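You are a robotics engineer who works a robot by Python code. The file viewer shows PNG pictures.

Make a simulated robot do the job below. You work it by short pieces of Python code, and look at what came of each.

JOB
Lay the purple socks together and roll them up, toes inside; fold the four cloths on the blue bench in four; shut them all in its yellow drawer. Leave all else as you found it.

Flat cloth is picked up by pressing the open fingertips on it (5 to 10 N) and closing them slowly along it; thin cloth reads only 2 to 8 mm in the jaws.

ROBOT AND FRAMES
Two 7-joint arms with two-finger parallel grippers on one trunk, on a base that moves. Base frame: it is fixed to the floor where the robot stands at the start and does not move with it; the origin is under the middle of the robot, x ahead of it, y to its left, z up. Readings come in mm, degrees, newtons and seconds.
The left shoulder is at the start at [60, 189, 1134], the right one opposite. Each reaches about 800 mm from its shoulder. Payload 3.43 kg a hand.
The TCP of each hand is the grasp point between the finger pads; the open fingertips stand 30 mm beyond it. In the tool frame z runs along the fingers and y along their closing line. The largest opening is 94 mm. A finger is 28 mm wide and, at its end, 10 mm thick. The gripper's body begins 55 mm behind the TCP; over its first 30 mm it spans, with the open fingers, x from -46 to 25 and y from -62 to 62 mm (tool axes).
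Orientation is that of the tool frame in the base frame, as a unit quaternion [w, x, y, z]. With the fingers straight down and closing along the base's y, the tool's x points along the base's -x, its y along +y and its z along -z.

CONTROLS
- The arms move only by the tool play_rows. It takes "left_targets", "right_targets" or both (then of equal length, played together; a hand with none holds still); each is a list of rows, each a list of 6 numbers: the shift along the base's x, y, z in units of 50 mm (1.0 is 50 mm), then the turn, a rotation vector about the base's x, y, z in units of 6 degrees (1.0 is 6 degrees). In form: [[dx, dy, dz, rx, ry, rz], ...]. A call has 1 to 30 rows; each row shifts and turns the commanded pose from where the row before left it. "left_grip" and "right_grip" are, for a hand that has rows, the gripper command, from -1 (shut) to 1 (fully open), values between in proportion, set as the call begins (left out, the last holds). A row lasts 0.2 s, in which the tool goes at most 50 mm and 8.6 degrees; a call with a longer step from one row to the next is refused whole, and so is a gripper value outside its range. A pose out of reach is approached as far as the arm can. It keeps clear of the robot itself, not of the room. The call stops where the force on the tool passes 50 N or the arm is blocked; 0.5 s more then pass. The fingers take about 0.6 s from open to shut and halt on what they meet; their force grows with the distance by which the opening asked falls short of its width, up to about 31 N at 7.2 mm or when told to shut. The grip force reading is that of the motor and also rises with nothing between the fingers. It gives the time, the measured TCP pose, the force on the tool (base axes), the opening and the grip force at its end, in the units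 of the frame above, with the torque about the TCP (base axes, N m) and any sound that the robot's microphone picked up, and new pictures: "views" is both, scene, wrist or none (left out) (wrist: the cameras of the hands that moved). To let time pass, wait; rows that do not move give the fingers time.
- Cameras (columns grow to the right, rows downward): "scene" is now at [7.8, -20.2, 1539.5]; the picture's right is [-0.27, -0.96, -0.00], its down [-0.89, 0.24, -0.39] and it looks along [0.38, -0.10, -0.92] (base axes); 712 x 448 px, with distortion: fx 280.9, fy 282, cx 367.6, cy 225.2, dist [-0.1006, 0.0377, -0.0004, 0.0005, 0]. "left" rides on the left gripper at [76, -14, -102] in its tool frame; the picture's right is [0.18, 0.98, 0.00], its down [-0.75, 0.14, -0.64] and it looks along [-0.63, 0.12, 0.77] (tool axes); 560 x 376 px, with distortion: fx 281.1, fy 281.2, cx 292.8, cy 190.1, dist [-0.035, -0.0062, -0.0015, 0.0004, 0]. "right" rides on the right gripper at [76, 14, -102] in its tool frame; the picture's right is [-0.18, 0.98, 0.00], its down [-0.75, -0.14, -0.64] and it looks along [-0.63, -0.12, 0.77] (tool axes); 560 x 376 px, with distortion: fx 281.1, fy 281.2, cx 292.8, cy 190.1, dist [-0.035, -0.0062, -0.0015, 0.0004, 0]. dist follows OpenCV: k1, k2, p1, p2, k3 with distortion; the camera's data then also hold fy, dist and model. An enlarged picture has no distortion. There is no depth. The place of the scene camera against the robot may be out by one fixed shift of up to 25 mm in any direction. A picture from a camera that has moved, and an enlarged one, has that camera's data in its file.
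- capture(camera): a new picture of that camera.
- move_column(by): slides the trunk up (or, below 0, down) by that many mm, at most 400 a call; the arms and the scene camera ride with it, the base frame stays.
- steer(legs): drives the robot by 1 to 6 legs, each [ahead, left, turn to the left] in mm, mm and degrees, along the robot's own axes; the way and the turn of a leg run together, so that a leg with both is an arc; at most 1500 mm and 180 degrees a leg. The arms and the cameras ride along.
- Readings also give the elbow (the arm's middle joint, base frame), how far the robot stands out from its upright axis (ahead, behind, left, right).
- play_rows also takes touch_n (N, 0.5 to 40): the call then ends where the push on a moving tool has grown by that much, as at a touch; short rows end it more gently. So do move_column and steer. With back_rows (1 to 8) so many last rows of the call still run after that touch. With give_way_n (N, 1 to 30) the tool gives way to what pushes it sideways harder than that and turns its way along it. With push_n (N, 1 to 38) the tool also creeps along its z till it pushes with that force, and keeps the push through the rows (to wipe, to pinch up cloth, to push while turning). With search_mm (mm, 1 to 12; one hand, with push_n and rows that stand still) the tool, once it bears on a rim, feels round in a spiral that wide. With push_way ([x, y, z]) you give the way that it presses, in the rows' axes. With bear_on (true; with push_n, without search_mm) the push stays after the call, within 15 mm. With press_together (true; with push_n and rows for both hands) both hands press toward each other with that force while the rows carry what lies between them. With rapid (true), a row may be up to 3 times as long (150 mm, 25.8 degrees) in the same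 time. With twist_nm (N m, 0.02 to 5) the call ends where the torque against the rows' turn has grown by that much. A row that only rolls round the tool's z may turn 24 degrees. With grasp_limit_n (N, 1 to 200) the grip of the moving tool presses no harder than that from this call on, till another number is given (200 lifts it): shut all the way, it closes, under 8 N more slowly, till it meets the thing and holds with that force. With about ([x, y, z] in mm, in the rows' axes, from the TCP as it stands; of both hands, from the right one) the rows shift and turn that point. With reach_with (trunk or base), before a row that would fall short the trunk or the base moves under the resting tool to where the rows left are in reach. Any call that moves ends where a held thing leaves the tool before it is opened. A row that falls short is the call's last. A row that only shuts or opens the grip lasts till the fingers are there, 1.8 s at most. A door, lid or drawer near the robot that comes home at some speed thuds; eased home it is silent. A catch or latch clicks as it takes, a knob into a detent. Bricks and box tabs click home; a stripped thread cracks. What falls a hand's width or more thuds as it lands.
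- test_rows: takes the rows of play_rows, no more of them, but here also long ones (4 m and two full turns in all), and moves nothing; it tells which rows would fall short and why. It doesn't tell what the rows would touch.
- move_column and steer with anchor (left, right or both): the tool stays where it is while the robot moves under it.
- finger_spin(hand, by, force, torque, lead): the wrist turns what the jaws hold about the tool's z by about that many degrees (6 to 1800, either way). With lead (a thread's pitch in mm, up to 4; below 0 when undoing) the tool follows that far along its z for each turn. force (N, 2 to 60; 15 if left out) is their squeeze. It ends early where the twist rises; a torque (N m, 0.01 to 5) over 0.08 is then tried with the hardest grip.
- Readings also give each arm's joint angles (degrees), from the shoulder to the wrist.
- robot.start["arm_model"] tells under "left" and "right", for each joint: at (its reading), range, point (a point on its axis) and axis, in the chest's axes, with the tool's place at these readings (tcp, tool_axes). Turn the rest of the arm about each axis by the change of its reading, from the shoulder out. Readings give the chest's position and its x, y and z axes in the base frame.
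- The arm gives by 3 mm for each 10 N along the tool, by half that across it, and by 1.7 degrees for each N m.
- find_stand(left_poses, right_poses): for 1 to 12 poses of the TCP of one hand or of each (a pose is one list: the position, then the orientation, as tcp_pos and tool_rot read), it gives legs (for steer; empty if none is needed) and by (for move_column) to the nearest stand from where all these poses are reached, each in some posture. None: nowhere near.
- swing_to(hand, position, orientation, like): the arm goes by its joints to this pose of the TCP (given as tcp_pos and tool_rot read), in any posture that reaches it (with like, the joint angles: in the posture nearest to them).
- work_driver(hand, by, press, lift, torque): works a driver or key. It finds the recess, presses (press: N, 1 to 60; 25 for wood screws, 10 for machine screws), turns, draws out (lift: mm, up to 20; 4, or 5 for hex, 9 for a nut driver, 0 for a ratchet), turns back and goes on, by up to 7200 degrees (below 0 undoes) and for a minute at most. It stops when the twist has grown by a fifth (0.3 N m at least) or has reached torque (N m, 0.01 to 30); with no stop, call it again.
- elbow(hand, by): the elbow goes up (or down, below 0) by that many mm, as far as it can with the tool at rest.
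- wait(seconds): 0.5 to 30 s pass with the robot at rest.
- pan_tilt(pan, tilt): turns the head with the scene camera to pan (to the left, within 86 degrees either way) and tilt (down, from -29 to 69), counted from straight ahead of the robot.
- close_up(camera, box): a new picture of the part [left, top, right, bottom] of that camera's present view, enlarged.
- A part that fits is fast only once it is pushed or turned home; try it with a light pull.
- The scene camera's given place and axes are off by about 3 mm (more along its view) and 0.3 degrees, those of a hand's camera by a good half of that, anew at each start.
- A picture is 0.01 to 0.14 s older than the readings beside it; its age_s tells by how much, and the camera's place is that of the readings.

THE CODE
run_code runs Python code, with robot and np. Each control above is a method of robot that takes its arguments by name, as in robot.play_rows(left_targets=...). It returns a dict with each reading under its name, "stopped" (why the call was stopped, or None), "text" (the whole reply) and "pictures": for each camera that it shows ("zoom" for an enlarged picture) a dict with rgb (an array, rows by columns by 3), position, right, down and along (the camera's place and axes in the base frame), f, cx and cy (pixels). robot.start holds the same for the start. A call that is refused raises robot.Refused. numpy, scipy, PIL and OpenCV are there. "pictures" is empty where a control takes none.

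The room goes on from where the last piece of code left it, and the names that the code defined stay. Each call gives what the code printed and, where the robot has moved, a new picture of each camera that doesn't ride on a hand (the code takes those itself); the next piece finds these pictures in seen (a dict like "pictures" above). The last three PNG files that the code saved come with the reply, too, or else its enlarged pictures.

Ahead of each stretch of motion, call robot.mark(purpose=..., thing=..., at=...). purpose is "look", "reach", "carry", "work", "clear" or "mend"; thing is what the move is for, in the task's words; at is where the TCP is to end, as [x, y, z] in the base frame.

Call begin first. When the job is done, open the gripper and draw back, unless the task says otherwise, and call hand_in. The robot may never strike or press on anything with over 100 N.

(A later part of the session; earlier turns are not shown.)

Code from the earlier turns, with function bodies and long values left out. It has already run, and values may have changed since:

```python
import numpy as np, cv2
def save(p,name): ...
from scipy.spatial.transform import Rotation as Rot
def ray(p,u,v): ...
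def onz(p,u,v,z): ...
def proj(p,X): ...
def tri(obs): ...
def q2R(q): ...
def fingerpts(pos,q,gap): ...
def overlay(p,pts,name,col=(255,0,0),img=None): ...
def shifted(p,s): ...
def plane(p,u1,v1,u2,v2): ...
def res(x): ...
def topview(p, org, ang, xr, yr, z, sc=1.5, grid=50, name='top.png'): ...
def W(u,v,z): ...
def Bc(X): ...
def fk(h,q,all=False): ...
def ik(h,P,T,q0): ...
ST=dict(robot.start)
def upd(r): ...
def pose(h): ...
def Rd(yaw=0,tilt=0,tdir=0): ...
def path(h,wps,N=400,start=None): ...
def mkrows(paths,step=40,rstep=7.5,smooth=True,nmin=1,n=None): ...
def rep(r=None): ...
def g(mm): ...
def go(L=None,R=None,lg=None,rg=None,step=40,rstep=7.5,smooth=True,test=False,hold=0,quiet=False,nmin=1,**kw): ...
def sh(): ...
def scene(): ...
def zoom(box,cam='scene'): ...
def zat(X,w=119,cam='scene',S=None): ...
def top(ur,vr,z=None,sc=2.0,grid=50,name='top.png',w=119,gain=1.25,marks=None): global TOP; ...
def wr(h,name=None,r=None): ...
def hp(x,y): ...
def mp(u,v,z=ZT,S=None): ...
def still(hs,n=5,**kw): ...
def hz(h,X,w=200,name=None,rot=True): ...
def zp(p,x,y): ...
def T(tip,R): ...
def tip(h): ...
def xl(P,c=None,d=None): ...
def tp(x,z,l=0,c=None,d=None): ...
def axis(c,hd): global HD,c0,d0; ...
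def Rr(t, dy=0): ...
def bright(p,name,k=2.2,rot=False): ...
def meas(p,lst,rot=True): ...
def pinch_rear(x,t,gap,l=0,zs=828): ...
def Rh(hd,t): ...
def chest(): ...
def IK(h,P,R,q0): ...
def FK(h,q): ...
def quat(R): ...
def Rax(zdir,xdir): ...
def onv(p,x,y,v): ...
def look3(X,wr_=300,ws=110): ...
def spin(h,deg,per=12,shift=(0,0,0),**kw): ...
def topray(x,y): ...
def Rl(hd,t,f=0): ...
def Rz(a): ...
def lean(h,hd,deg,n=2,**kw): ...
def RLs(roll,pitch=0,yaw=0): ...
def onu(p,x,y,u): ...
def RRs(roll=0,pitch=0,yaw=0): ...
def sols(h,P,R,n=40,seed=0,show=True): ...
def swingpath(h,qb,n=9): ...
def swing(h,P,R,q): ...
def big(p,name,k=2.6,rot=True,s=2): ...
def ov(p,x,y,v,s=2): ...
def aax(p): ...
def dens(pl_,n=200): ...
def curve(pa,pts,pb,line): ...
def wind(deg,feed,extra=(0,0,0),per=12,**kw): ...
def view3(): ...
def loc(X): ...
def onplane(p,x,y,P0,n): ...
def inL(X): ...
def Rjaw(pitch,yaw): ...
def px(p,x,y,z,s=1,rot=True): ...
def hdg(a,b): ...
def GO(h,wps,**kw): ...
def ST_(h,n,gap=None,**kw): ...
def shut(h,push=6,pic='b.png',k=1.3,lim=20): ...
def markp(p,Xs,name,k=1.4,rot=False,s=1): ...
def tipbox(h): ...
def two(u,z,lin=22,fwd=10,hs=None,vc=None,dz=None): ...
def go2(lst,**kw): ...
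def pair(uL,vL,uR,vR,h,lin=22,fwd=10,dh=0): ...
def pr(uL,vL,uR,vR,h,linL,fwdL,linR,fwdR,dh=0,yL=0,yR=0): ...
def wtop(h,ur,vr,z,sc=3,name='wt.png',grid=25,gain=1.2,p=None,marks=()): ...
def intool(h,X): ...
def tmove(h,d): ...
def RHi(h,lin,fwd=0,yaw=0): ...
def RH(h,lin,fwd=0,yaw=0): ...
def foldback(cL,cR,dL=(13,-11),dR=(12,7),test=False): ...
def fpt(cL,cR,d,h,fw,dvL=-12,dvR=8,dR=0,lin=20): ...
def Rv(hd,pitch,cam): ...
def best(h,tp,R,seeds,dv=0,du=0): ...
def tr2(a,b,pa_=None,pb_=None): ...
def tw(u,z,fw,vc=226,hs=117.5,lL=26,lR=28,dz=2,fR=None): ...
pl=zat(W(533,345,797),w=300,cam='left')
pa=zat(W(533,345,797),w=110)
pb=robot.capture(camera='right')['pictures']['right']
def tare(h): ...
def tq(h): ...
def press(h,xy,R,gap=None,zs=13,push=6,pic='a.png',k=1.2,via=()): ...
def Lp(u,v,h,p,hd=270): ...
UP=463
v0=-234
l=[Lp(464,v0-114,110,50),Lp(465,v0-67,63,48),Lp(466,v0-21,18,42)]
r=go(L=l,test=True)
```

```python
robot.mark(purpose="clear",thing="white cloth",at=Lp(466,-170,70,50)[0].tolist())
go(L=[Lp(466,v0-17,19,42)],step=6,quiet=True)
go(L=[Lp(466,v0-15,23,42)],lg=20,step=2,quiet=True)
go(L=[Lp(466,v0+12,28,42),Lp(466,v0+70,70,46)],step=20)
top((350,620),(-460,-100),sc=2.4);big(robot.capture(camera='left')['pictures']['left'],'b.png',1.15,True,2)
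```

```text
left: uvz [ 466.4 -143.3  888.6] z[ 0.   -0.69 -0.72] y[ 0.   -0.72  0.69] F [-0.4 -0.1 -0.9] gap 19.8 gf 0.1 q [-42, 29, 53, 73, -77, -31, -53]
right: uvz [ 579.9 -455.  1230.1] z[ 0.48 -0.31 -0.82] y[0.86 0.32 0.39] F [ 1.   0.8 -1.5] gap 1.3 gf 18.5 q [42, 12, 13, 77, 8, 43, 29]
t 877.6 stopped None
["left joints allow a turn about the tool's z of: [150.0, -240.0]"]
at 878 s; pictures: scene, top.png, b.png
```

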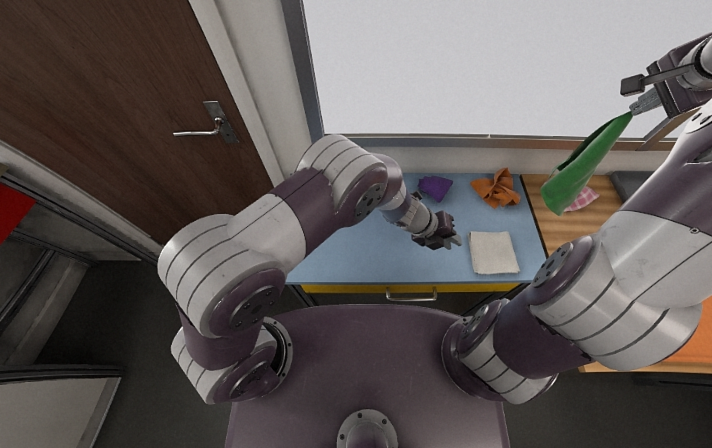

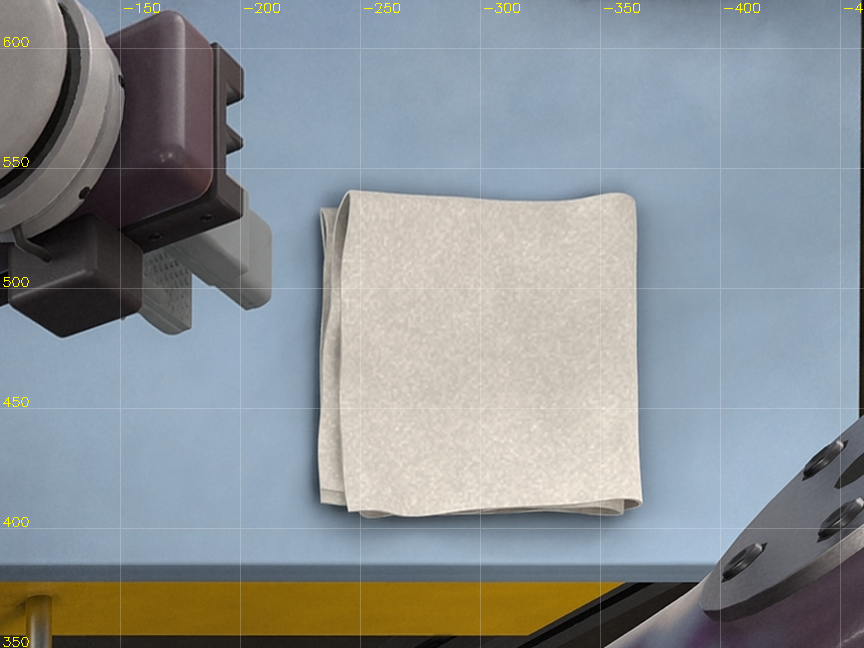

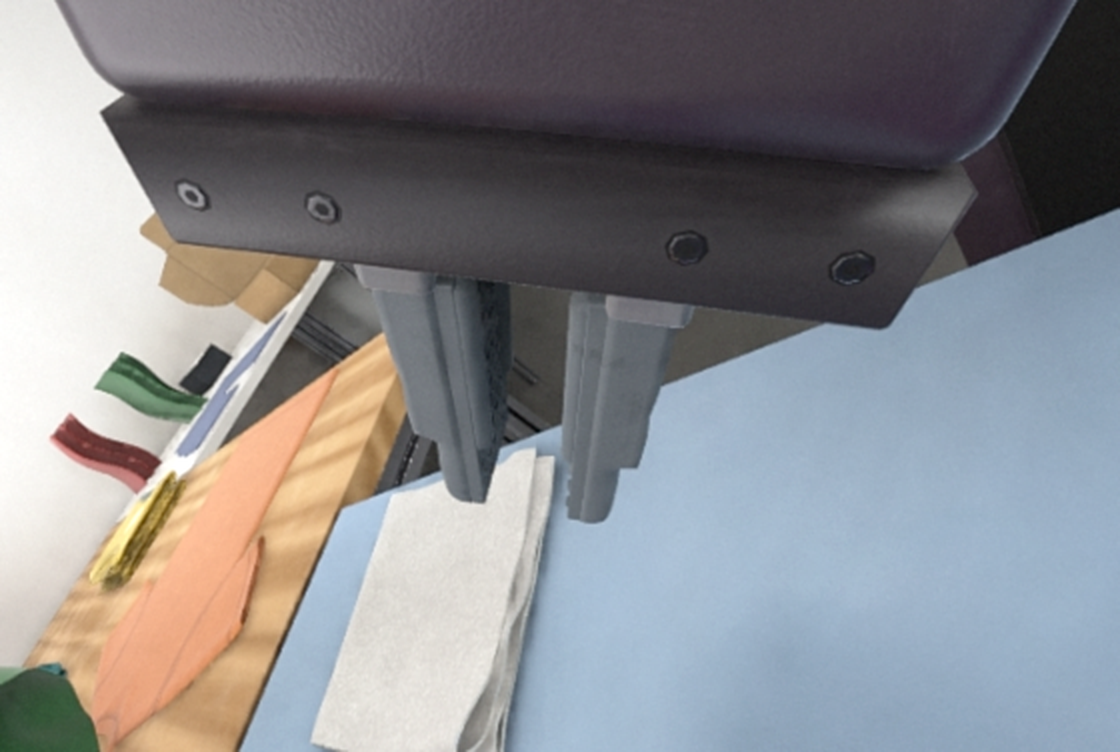

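```python
HANG=T((578,10,1197),Rd(-115,29,30))
Lw=[T((470,0,930),Rv(275,35,1)*Rot.from_euler('z',30,degrees=True)),T((490,150,965),RLs(180,12,22)*Rot.from_euler('z',-20,degrees=True)),T((505,215,975),RLs(180,5,30))]
Rw=[T((590,-380,1203),Rd(-82,33,340)),T((585,-170,1200),Rd(-100,31,10)),HANG]
print((RLs(180,30,0).inv()*Rv(270,30,1)).as_rotvec(degrees=True))
r=go(L=Lw,R=Rw,test=True)
```

```text
[ 5.29906205e-15 -2.82616643e-14  9.00000000e+01]
28 every row is in reach
at 878 s; pictures: scene
```

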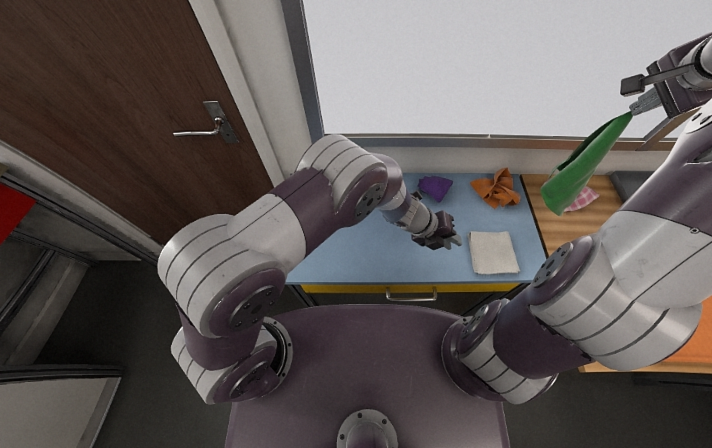

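```python
RZ=lambda a:Rot.from_euler('z',a,degrees=True)
WAIT=T((505,215,975),RLs(180,5,30))
Lw=[T((475,0,925),RLs(180,32,10)*RZ(60)),T((492,130,960),RLs(180,15,22)*RZ(25)),WAIT]
r=go(L=Lw,R=Rw,test=True)
if 'every row' in r['text']:
    robot.mark(purpose="carry",thing="green cloth (hang it before the other hand)",at=HANG[0].tolist())
    go(L=Lw,R=Rw,lg=32,step=30,hold=4)
    def look3(X=(590,40,965)):
        global pa,pb,pl
        pl=robot.capture(camera='left')['pictures']['left'];pa=zat(W(*X),w=150);pb=zat(W(*X),w=260,cam='right')
        big(pa,'a.png',1.3,False,2);big(pb,'b.png',1.3,True,2);big(pl,'c.png',1.3,True,2)
    look3()
```

```text
16 every row is in reach
left: uvz [490.2 240.  977.7] z[ 0.5  -0.86 -0.07] y[0.87 0.5  0.04] F [-0.7 -0.1 -0.6] gap 31.7 gf 0.1 q [37, 27, 56, 99, -97, -86, -5]
right: uvz [ 565.1    2.8 1223.2] z[ 0.42  0.24 -0.87] y[ 0.84 -0.45  0.28] F [ 0.3  1.  -0.9] gap 1.3 gf 18.9 q [-14, -6, 14, 100, 11, 45, 122]
t 883.0 stopped None
["left joints allow a turn about the tool's z of: [180.0, -180.0]", "right joints allow a turn about the tool's z of: [50.0, -290.0]"]
at 885 s; pictures: scene, a.png, b.png, c.png
```

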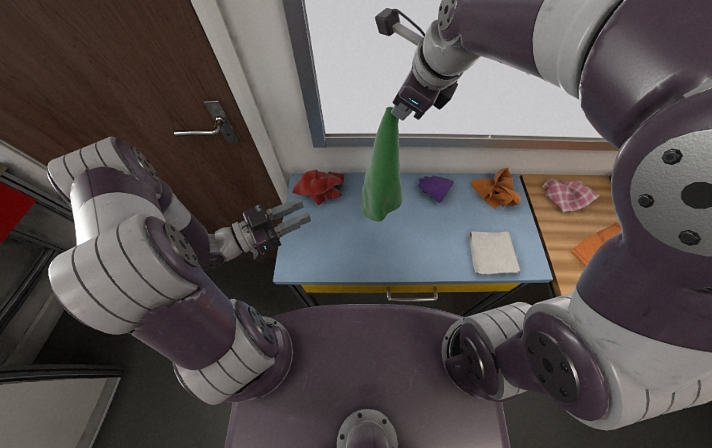

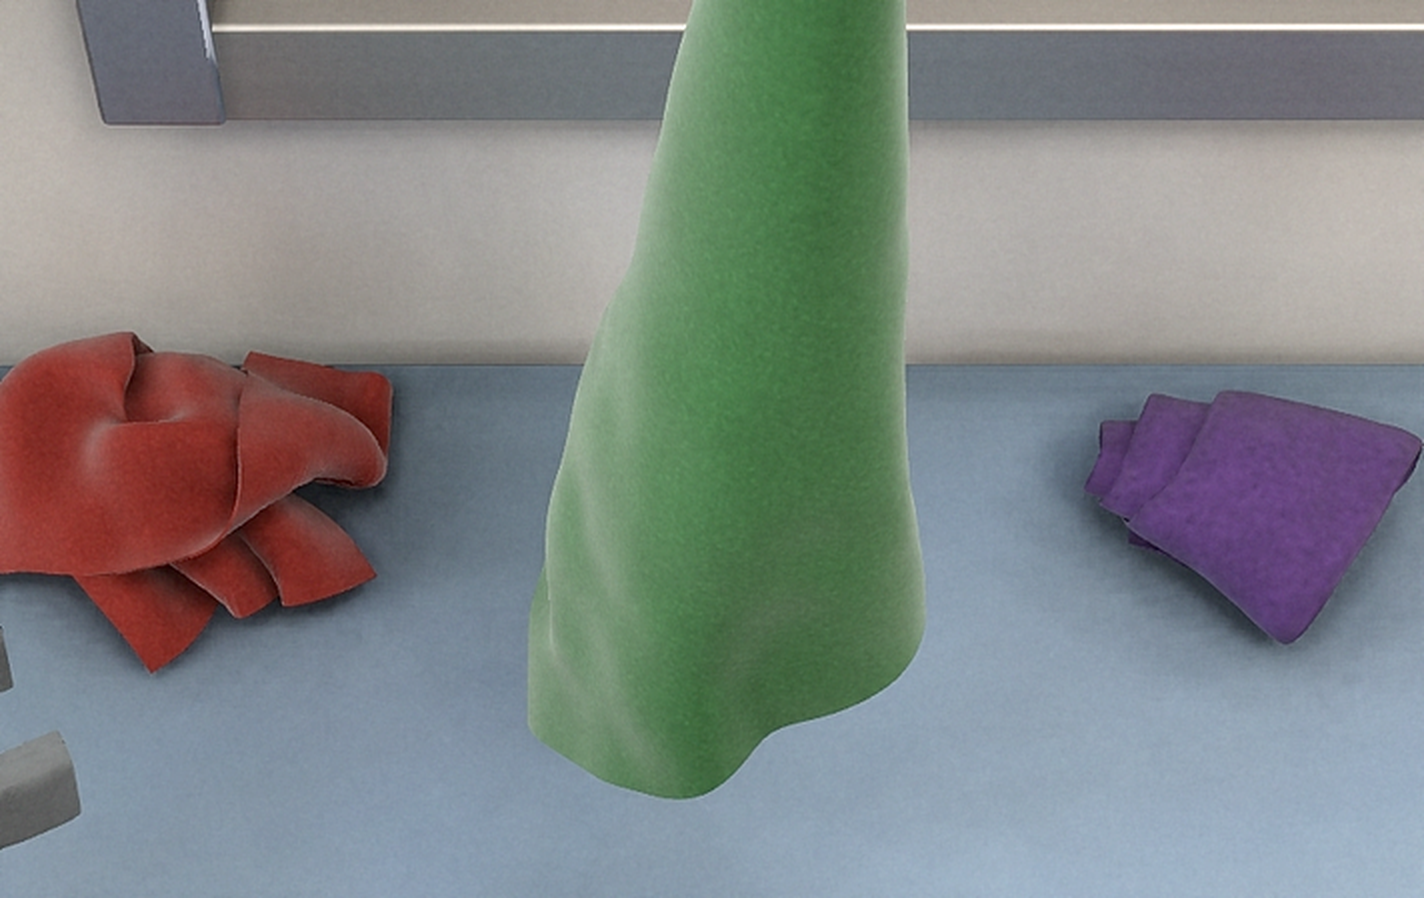

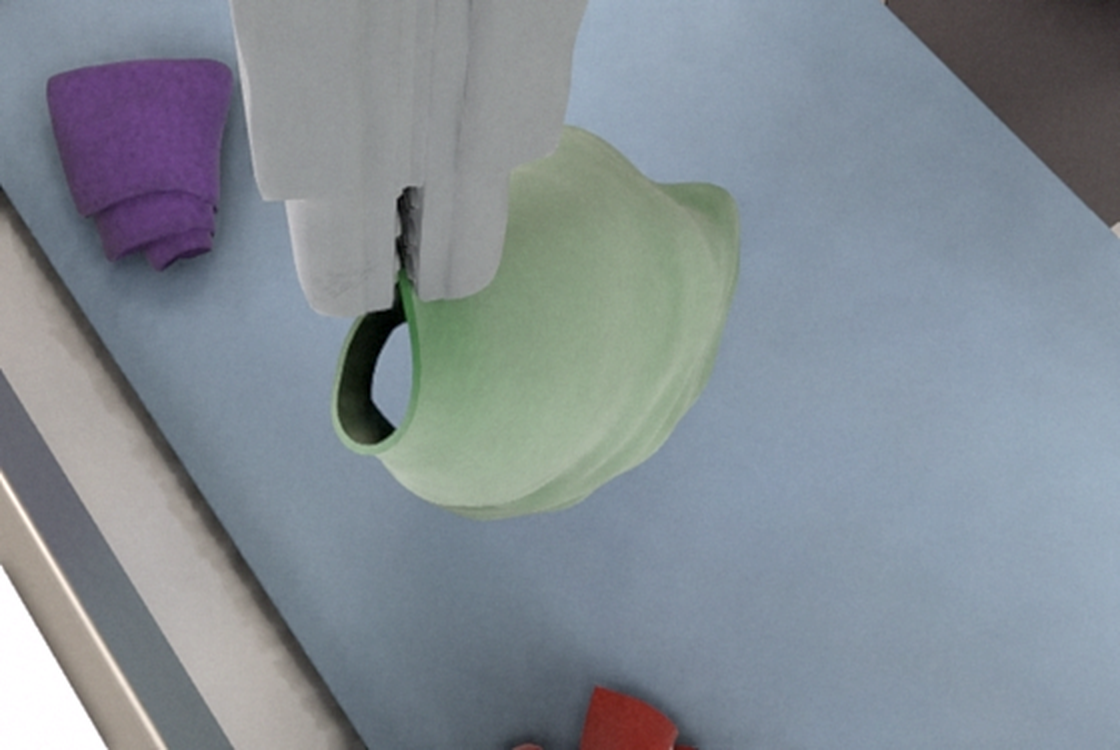

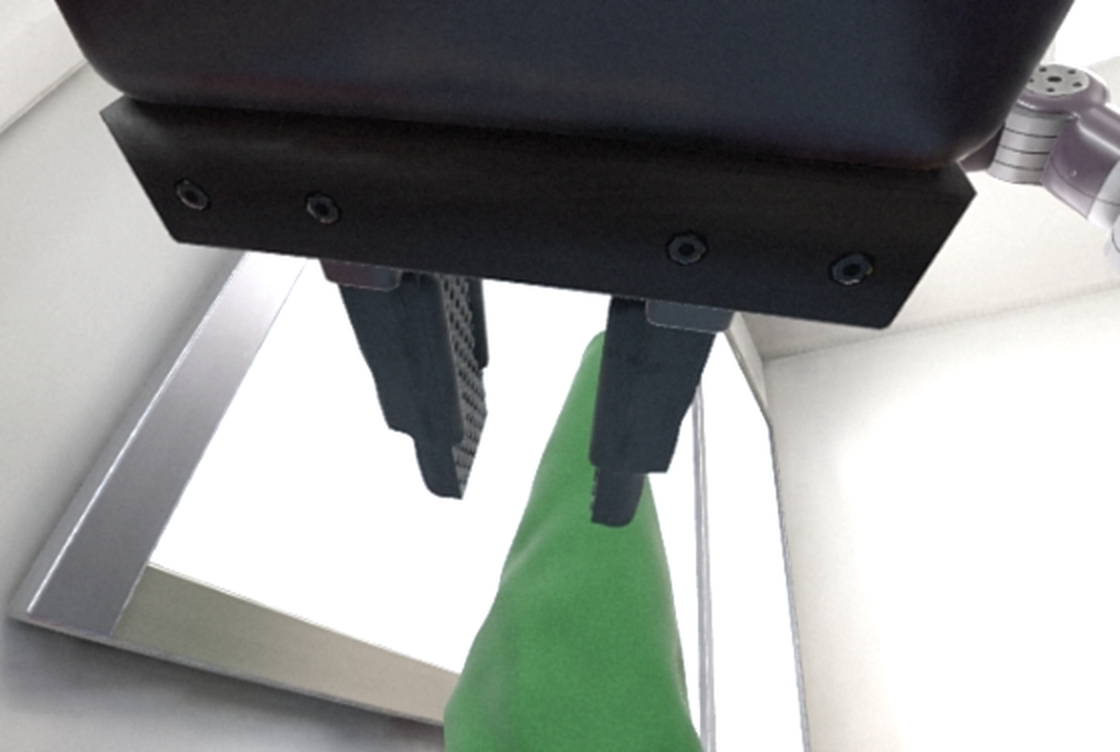

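```python
Rw=[T((578,10,1199),Rd(-25,31,20)),T((580,10,1203),Rd(65,35,12))]
r=go(R=Rw,test=True)
if 'every row' in r['text']:
    robot.mark(purpose="work",thing="green cloth (turn its corners to the other hand)",at=Rw[-1][0].tolist())
    go(R=Rw,hold=5)
    look3((560,20,965))
```

```text
25 every row is in reach
left: uvz [490.  240.3 977.7] z[ 0.5  -0.86 -0.07] y[0.86 0.5  0.04] F [-0.8 -0.1 -0.4] gap 31.7 gf 0.0 q [37, 27, 58, 97, -97, -86, -4]
right: uvz [ 563.     6.2 1228.2] z[ 0.56  0.12 -0.82] y[-0.76  0.46 -0.46] F [ 0.1  0.9 -1.7] gap 1.3 gf 18.6 q [-20, -11, 16, 104, -8, 36, -39]
t 893.8 stopped None
["right joints allow a turn about the tool's z of: [210.0, -130.0]"]
at 896 s; pictures: scene, a.png, b.png, c.png
```

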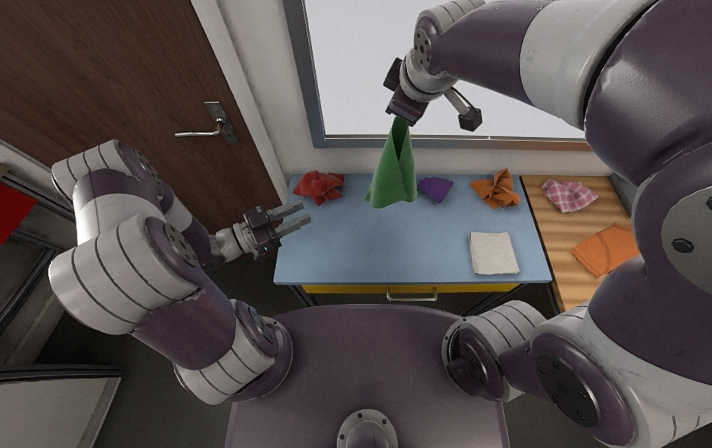

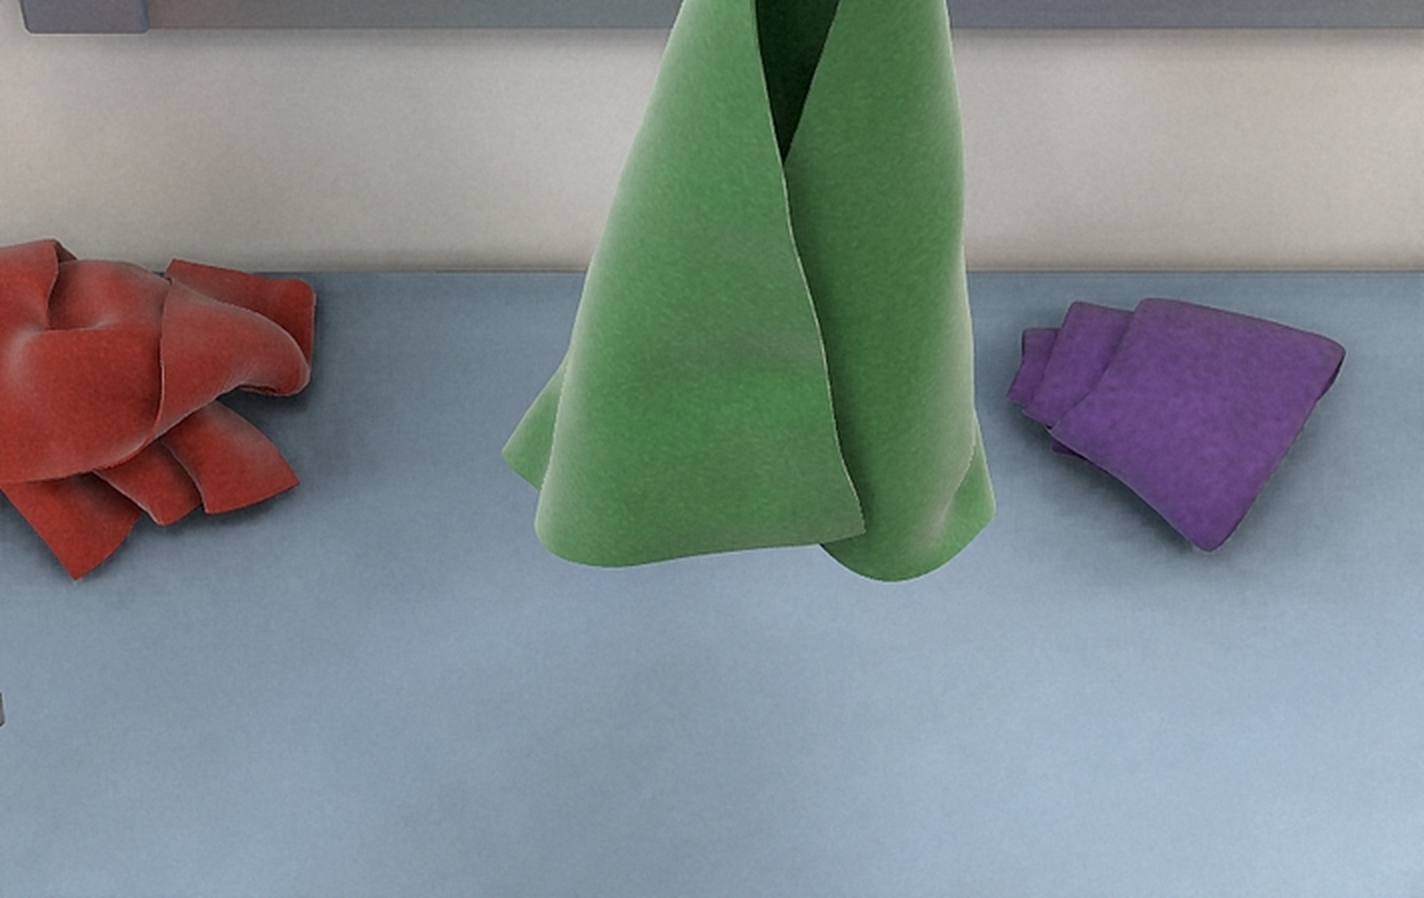

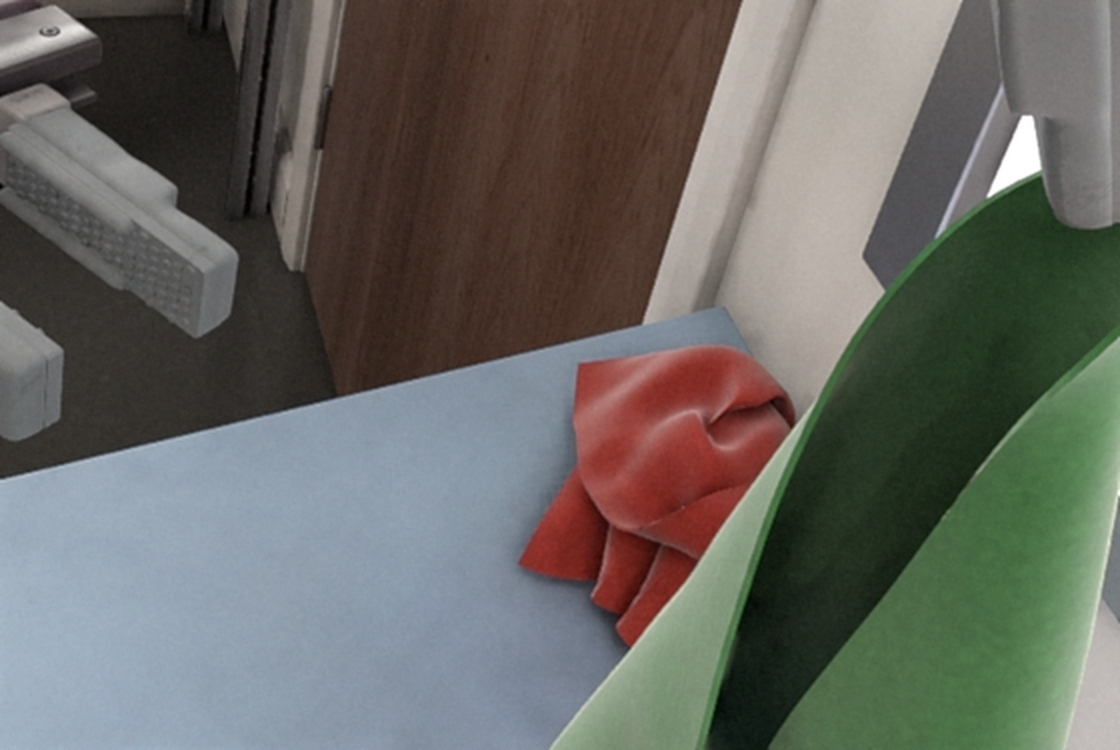

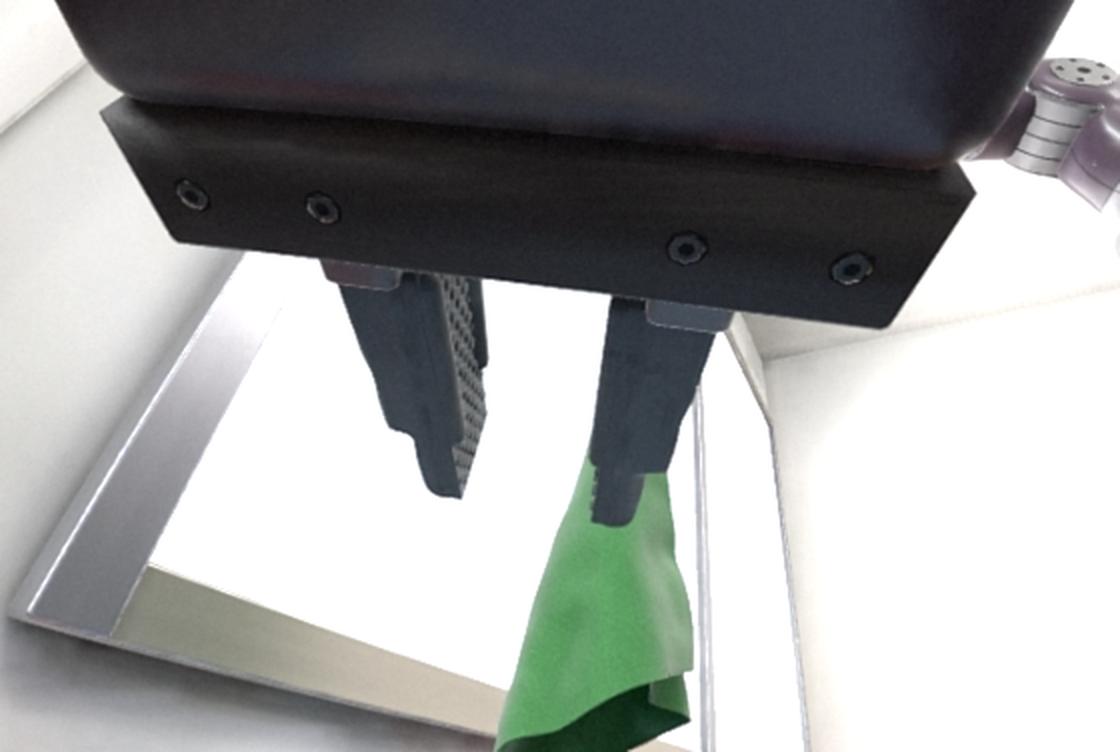

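```python
Rw=[T((585,10,1200),Rd(-12,36,5))]
r=go(R=Rw,test=True)
if 'every row' in r['text']:
    go(R=Rw,hold=5,rstep=6)
    look3((570,40,965))
```

```text
11 every row is in reach
left: uvz [490.  240.4 977.7] z[ 0.5  -0.86 -0.07] y[0.86 0.5  0.04] F [-0.6 -0.1 -0.4] gap 31.7 gf 0.0 q [37, 27, 58, 97, -97, -86, -4]
right: uvz [ 568.3    8.3 1224.2] z[ 0.59  0.05 -0.81] y[0.16 0.97 0.17] F [ 0.1  0.8 -1.4] gap 1.3 gf 19.2 q [-24, -12, 20, 102, -18, 37, 47]
t 900.9 stopped None
["right joints allow a turn about the tool's z of: [120.0, -220.0]"]
at 901 s; pictures: scene, a.png, b.png, c.png
```

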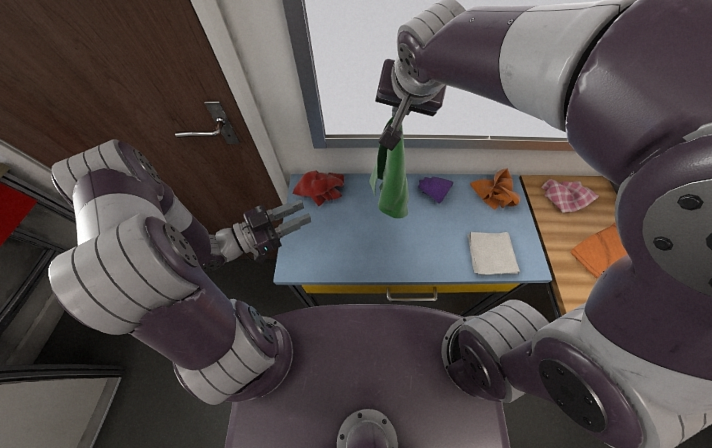

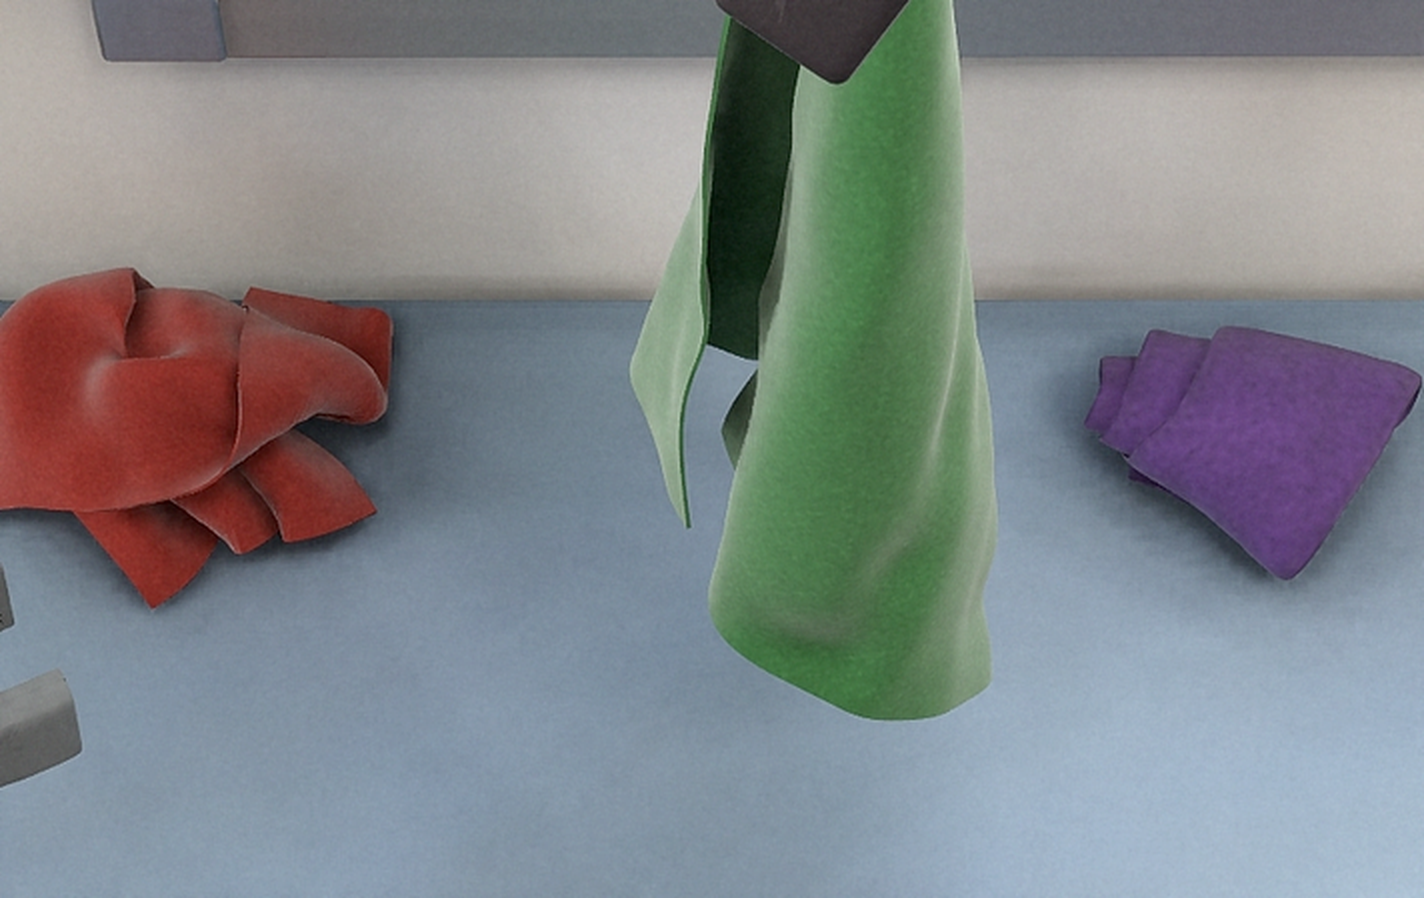

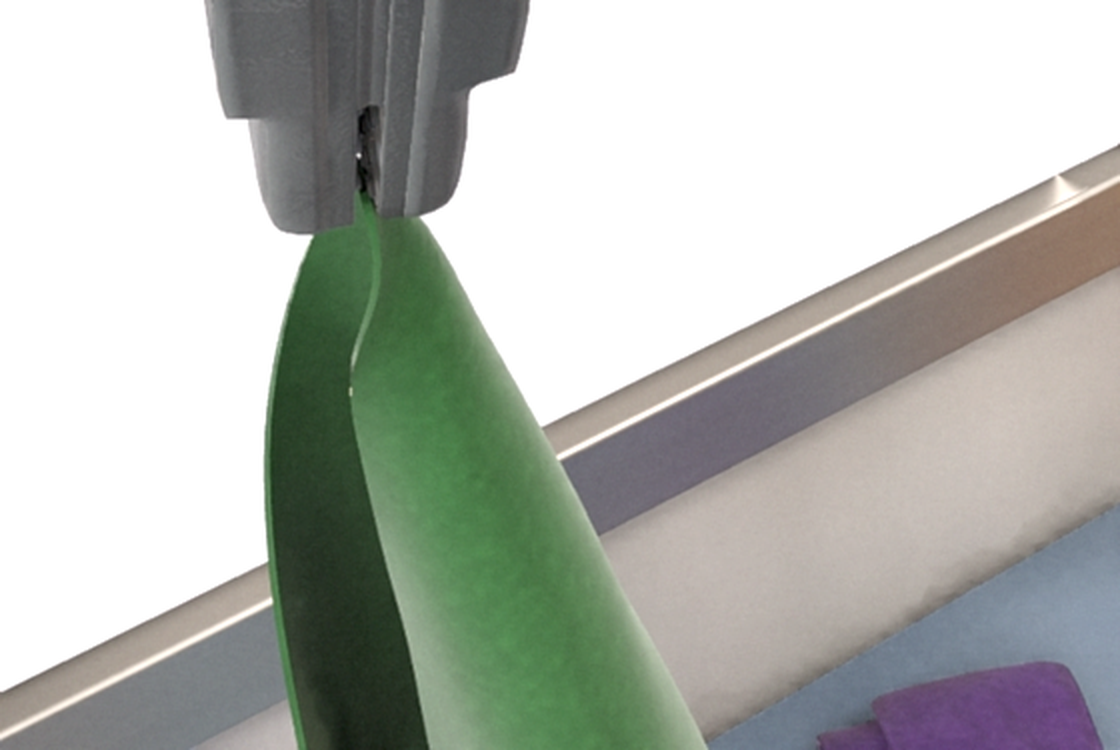

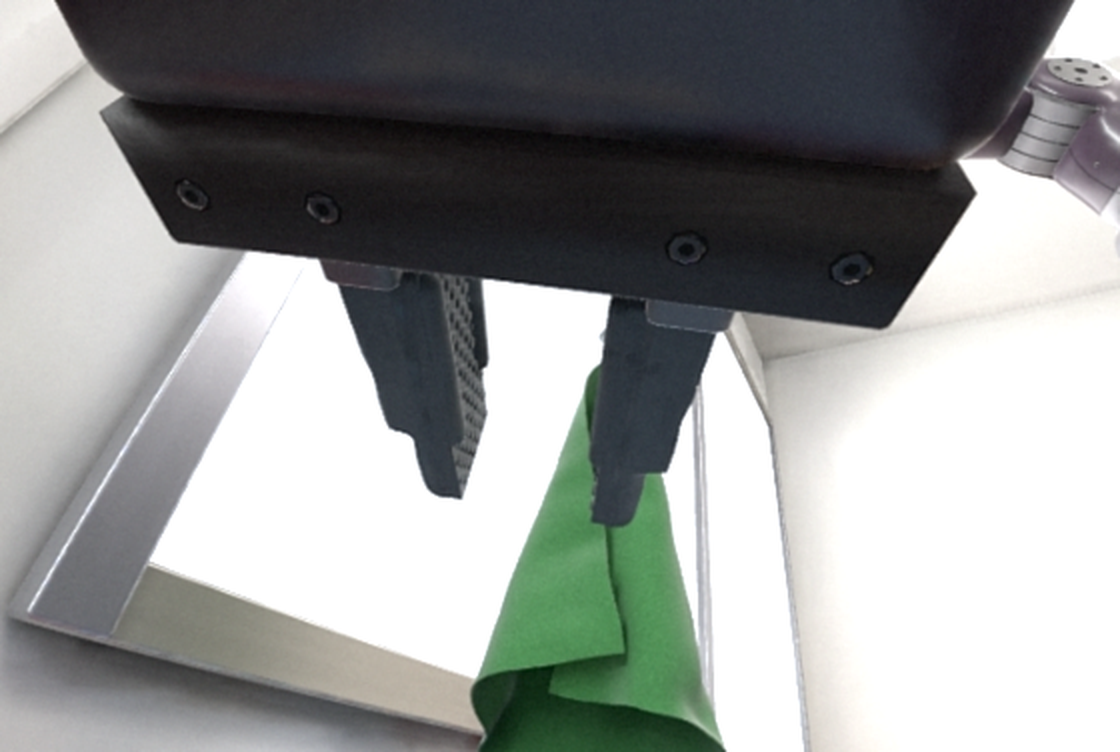

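```python
for td in (350,340,330): print(td,best('right',(595,-10,1200),Rd(-57,38,td),[ST['right_joint angles']]))
Rw=[T((595,-10,1200),Rd(-57,38,345))]
r=go(R=Rw,test=True)
if 'every row' in r['text']:
    go(R=Rw,hold=6,rstep=5)
    pl=zat(W(610,45,965),w=170,cam='left');pa=zat(W(610,40,965),w=110)
    big(pa,'a.png',1.3,False,2);big(pl,'c.png',1.3,True,2)
```

```text
350 [([-26, -12, 25, 97, -32, 42, 101], 6, 0.0)]
340 [([-29, -9, 24, 94, -37, 50, 105], 5, 0.0)]
330 [([-31, 13, -11, 110, -41, 55, 109], 0, 0.3)]
6 every row is in reach
left: uvz [490.  240.4 977.6] z[ 0.5  -0.86 -0.07] y[0.86 0.5  0.04] F [-0.6 -0.  -0.4] gap 31.7 gf 0.1 q [37, 27, 58, 97, -97, -86, -4]
right: uvz [ 577.5   -6.  1223.5] z[ 0.6  -0.15 -0.79] y[0.7  0.58 0.41] F [ 0.2  0.6 -1.4] gap 1.3 gf 18.8 q [-28, -10, 24, 96, -35, 46, 104]
t 904.4 stopped None
["right joints allow a turn about the tool's z of: [70.0, -280.0]"]
at 906 s; pictures: scene, a.png, c.png
```

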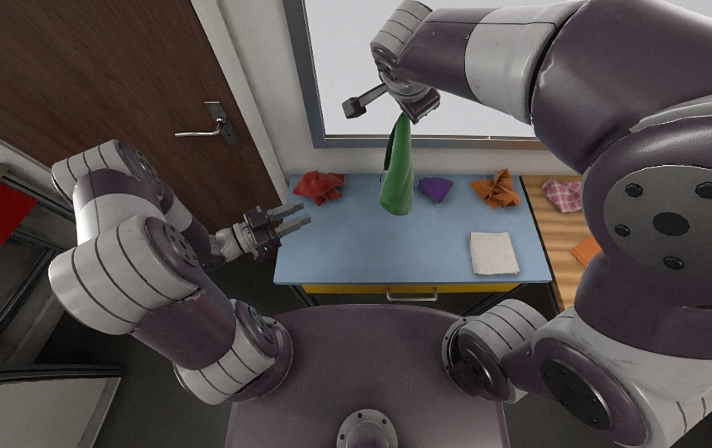

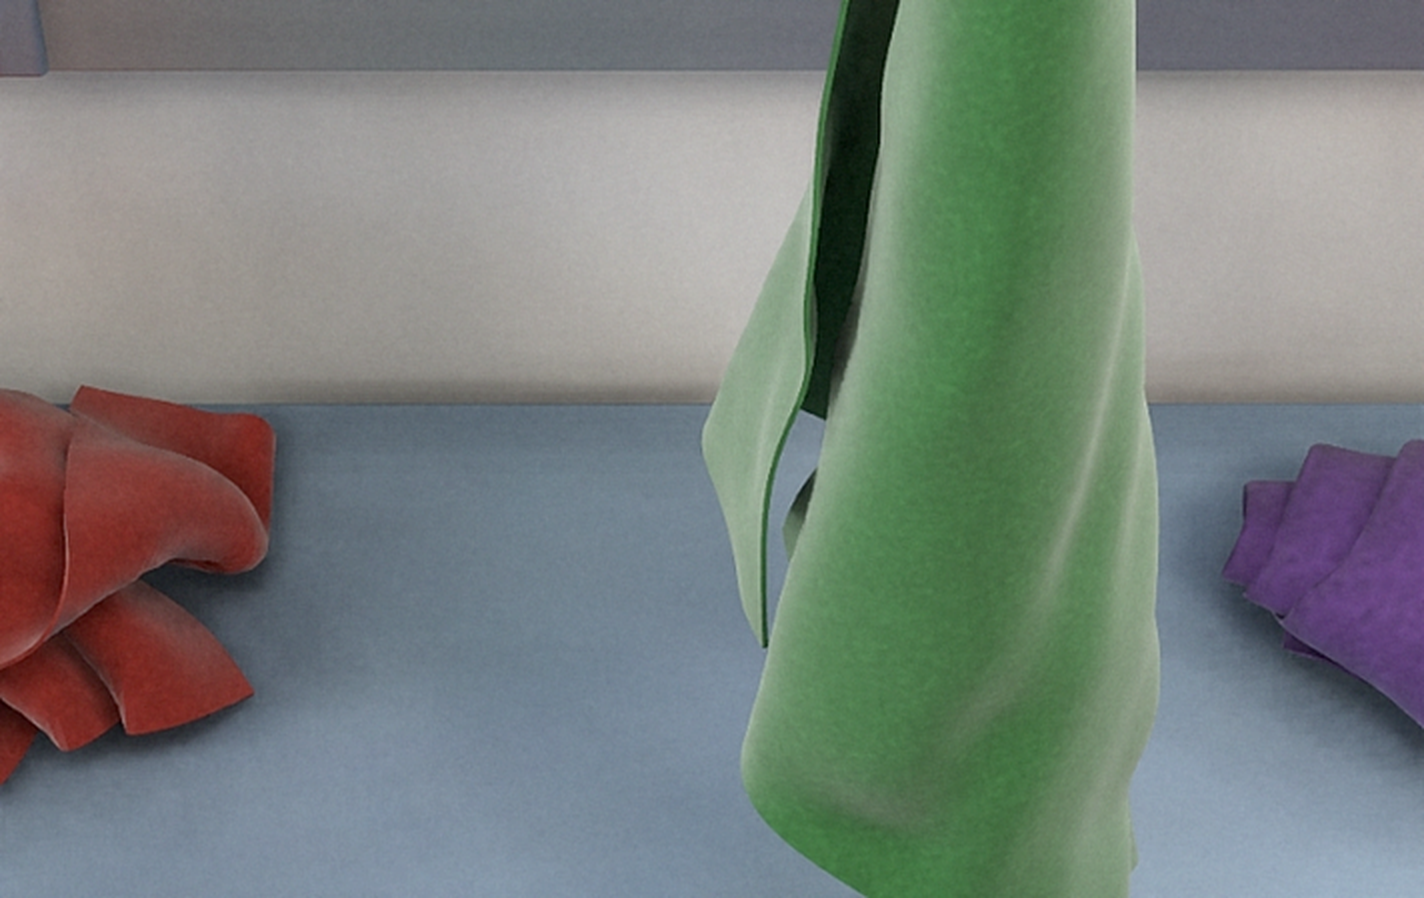

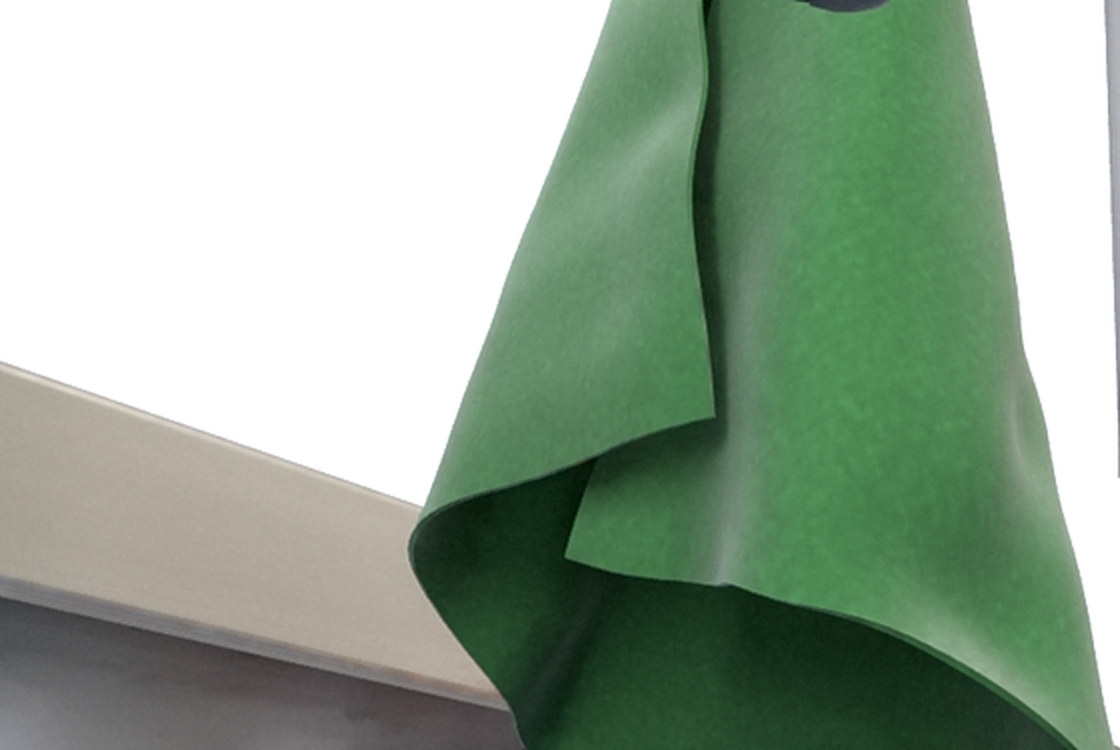

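```python
Xc,e=tr2((765,647),(716,417),pa,pl);print(Xc,e,tip('right'),np.linalg.norm(Xc-tip('right')))
for X_,e in curve(pa,[(x/2,y/2) for x,y in [(745,600),(722,515),(703,445)]],pl,[zp(pl,x/2,y/2) for x,y in [(716,417),(650,432),(560,470),(440,505),(412,545)]]): print('bottom',Bc(X_).round(1),e)
for X_,e in curve(pa,[(x/2,y/2) for x,y in [(770,660),(790,560),(815,470)]],pl,[zp(pl,x/2,y/2) for x,y in [(730,585),(745,400),(770,150)]]): print('inner lobe',Bc(X_).round(1),e)
for hd in (325,335,345):
    Rq=RLs(180,5,hd-270);dz=Bc(Rq.as_matrix()[:,2]);pre=Xc-dz*40+[0,0,4]
    print(hd);go(L=[T(pre+[-15,50,0],RLs(180,5,hd-285)),T(pre,Rq),T(Xc+dz*16,Rq)],test=True)
```

```text
[576.3  32.9 958.3] [9.0, 9.0] [ 595.37297754  -10.57258523 1199.86181809] 246.18236349981157
bottom [580.4  34.5 960.9] [4.0, 4.0]
bottom [599.2  36.7 958.6] [0.0, 0.0]
bottom [625.8  39.7 948.4] [0.0, 0.0]
inner lobe [580.2  27.6 938.7] [2.4, 2.4]
inner lobe [584.8  23.5 962.3] [0.0, 0.0]
inner lobe [586.4  20.1 988.5] [0.0, 0.0]
325
7 every row is in reach
335
7 every row is in reach
345
8 left hand would fall short: row 5, 6 (row 5: the arm would meet the robot's body; short by 13.0 mm and 3.0 degrees; another posture of the arm reaches the last pose; with reach_with the robot looks for a place from which the rows are in reach)
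at 910 s; pictures: scene
```

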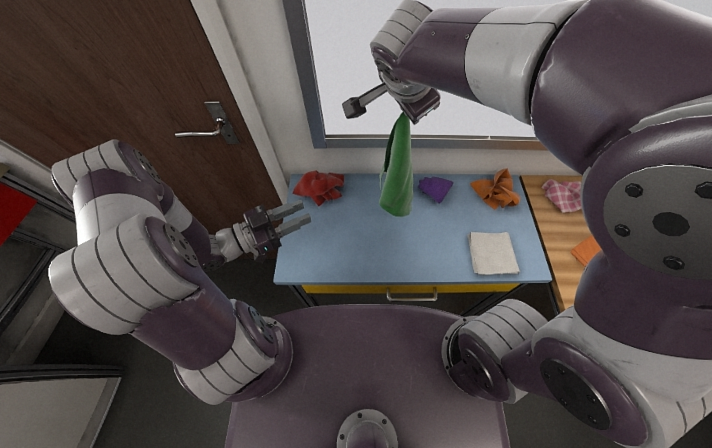

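```python
Xc=np.array([578,38,958.]);Rq=RLs(180,5,66);dz=Bc(Rq.as_matrix()[:,2]);pre=Xc-dz*42+[0,0,5]
l=[T(pre+[-15,55,3],RLs(180,5,50)),T(pre,Rq)]
r=go(L=l,test=True)
if 'every row' in r['text']:
    robot.mark(purpose="reach",thing="green cloth (second corner)",at=T(Xc+dz*15,Rq)[0].tolist())
    go(L=l,lg=22,step=25)
    pl=zat(W(*Xc),w=220,cam='left');pa=zat(W(*Xc),w=80);big(pa,'a.png',1.3,False,2);big(pl,'c.png',1.4,True,2)
```

```text
5 every row is in reach
left: uvz [511.5  66.2 965.4] z[ 0.91 -0.4  -0.04] y[0.4  0.91 0.08] F [-0.5 -0.1 -0.4] gap 21.7 gf 0.1 q [-38, 21, 70, 104, 14, -102, -1]
right: uvz [ 577.3   -6.6 1223.1] z[ 0.6  -0.15 -0.79] y[0.7  0.58 0.41] F [ 0.5  0.8 -1.5] gap 1.3 gf 19.2 q [-28, -10, 23, 95, -34, 47, 102]
t 914.7 stopped None
["left joints allow a turn about the tool's z of: [170.0, -170.0]"]
at 916 s; pictures: scene, a.png, c.png
```

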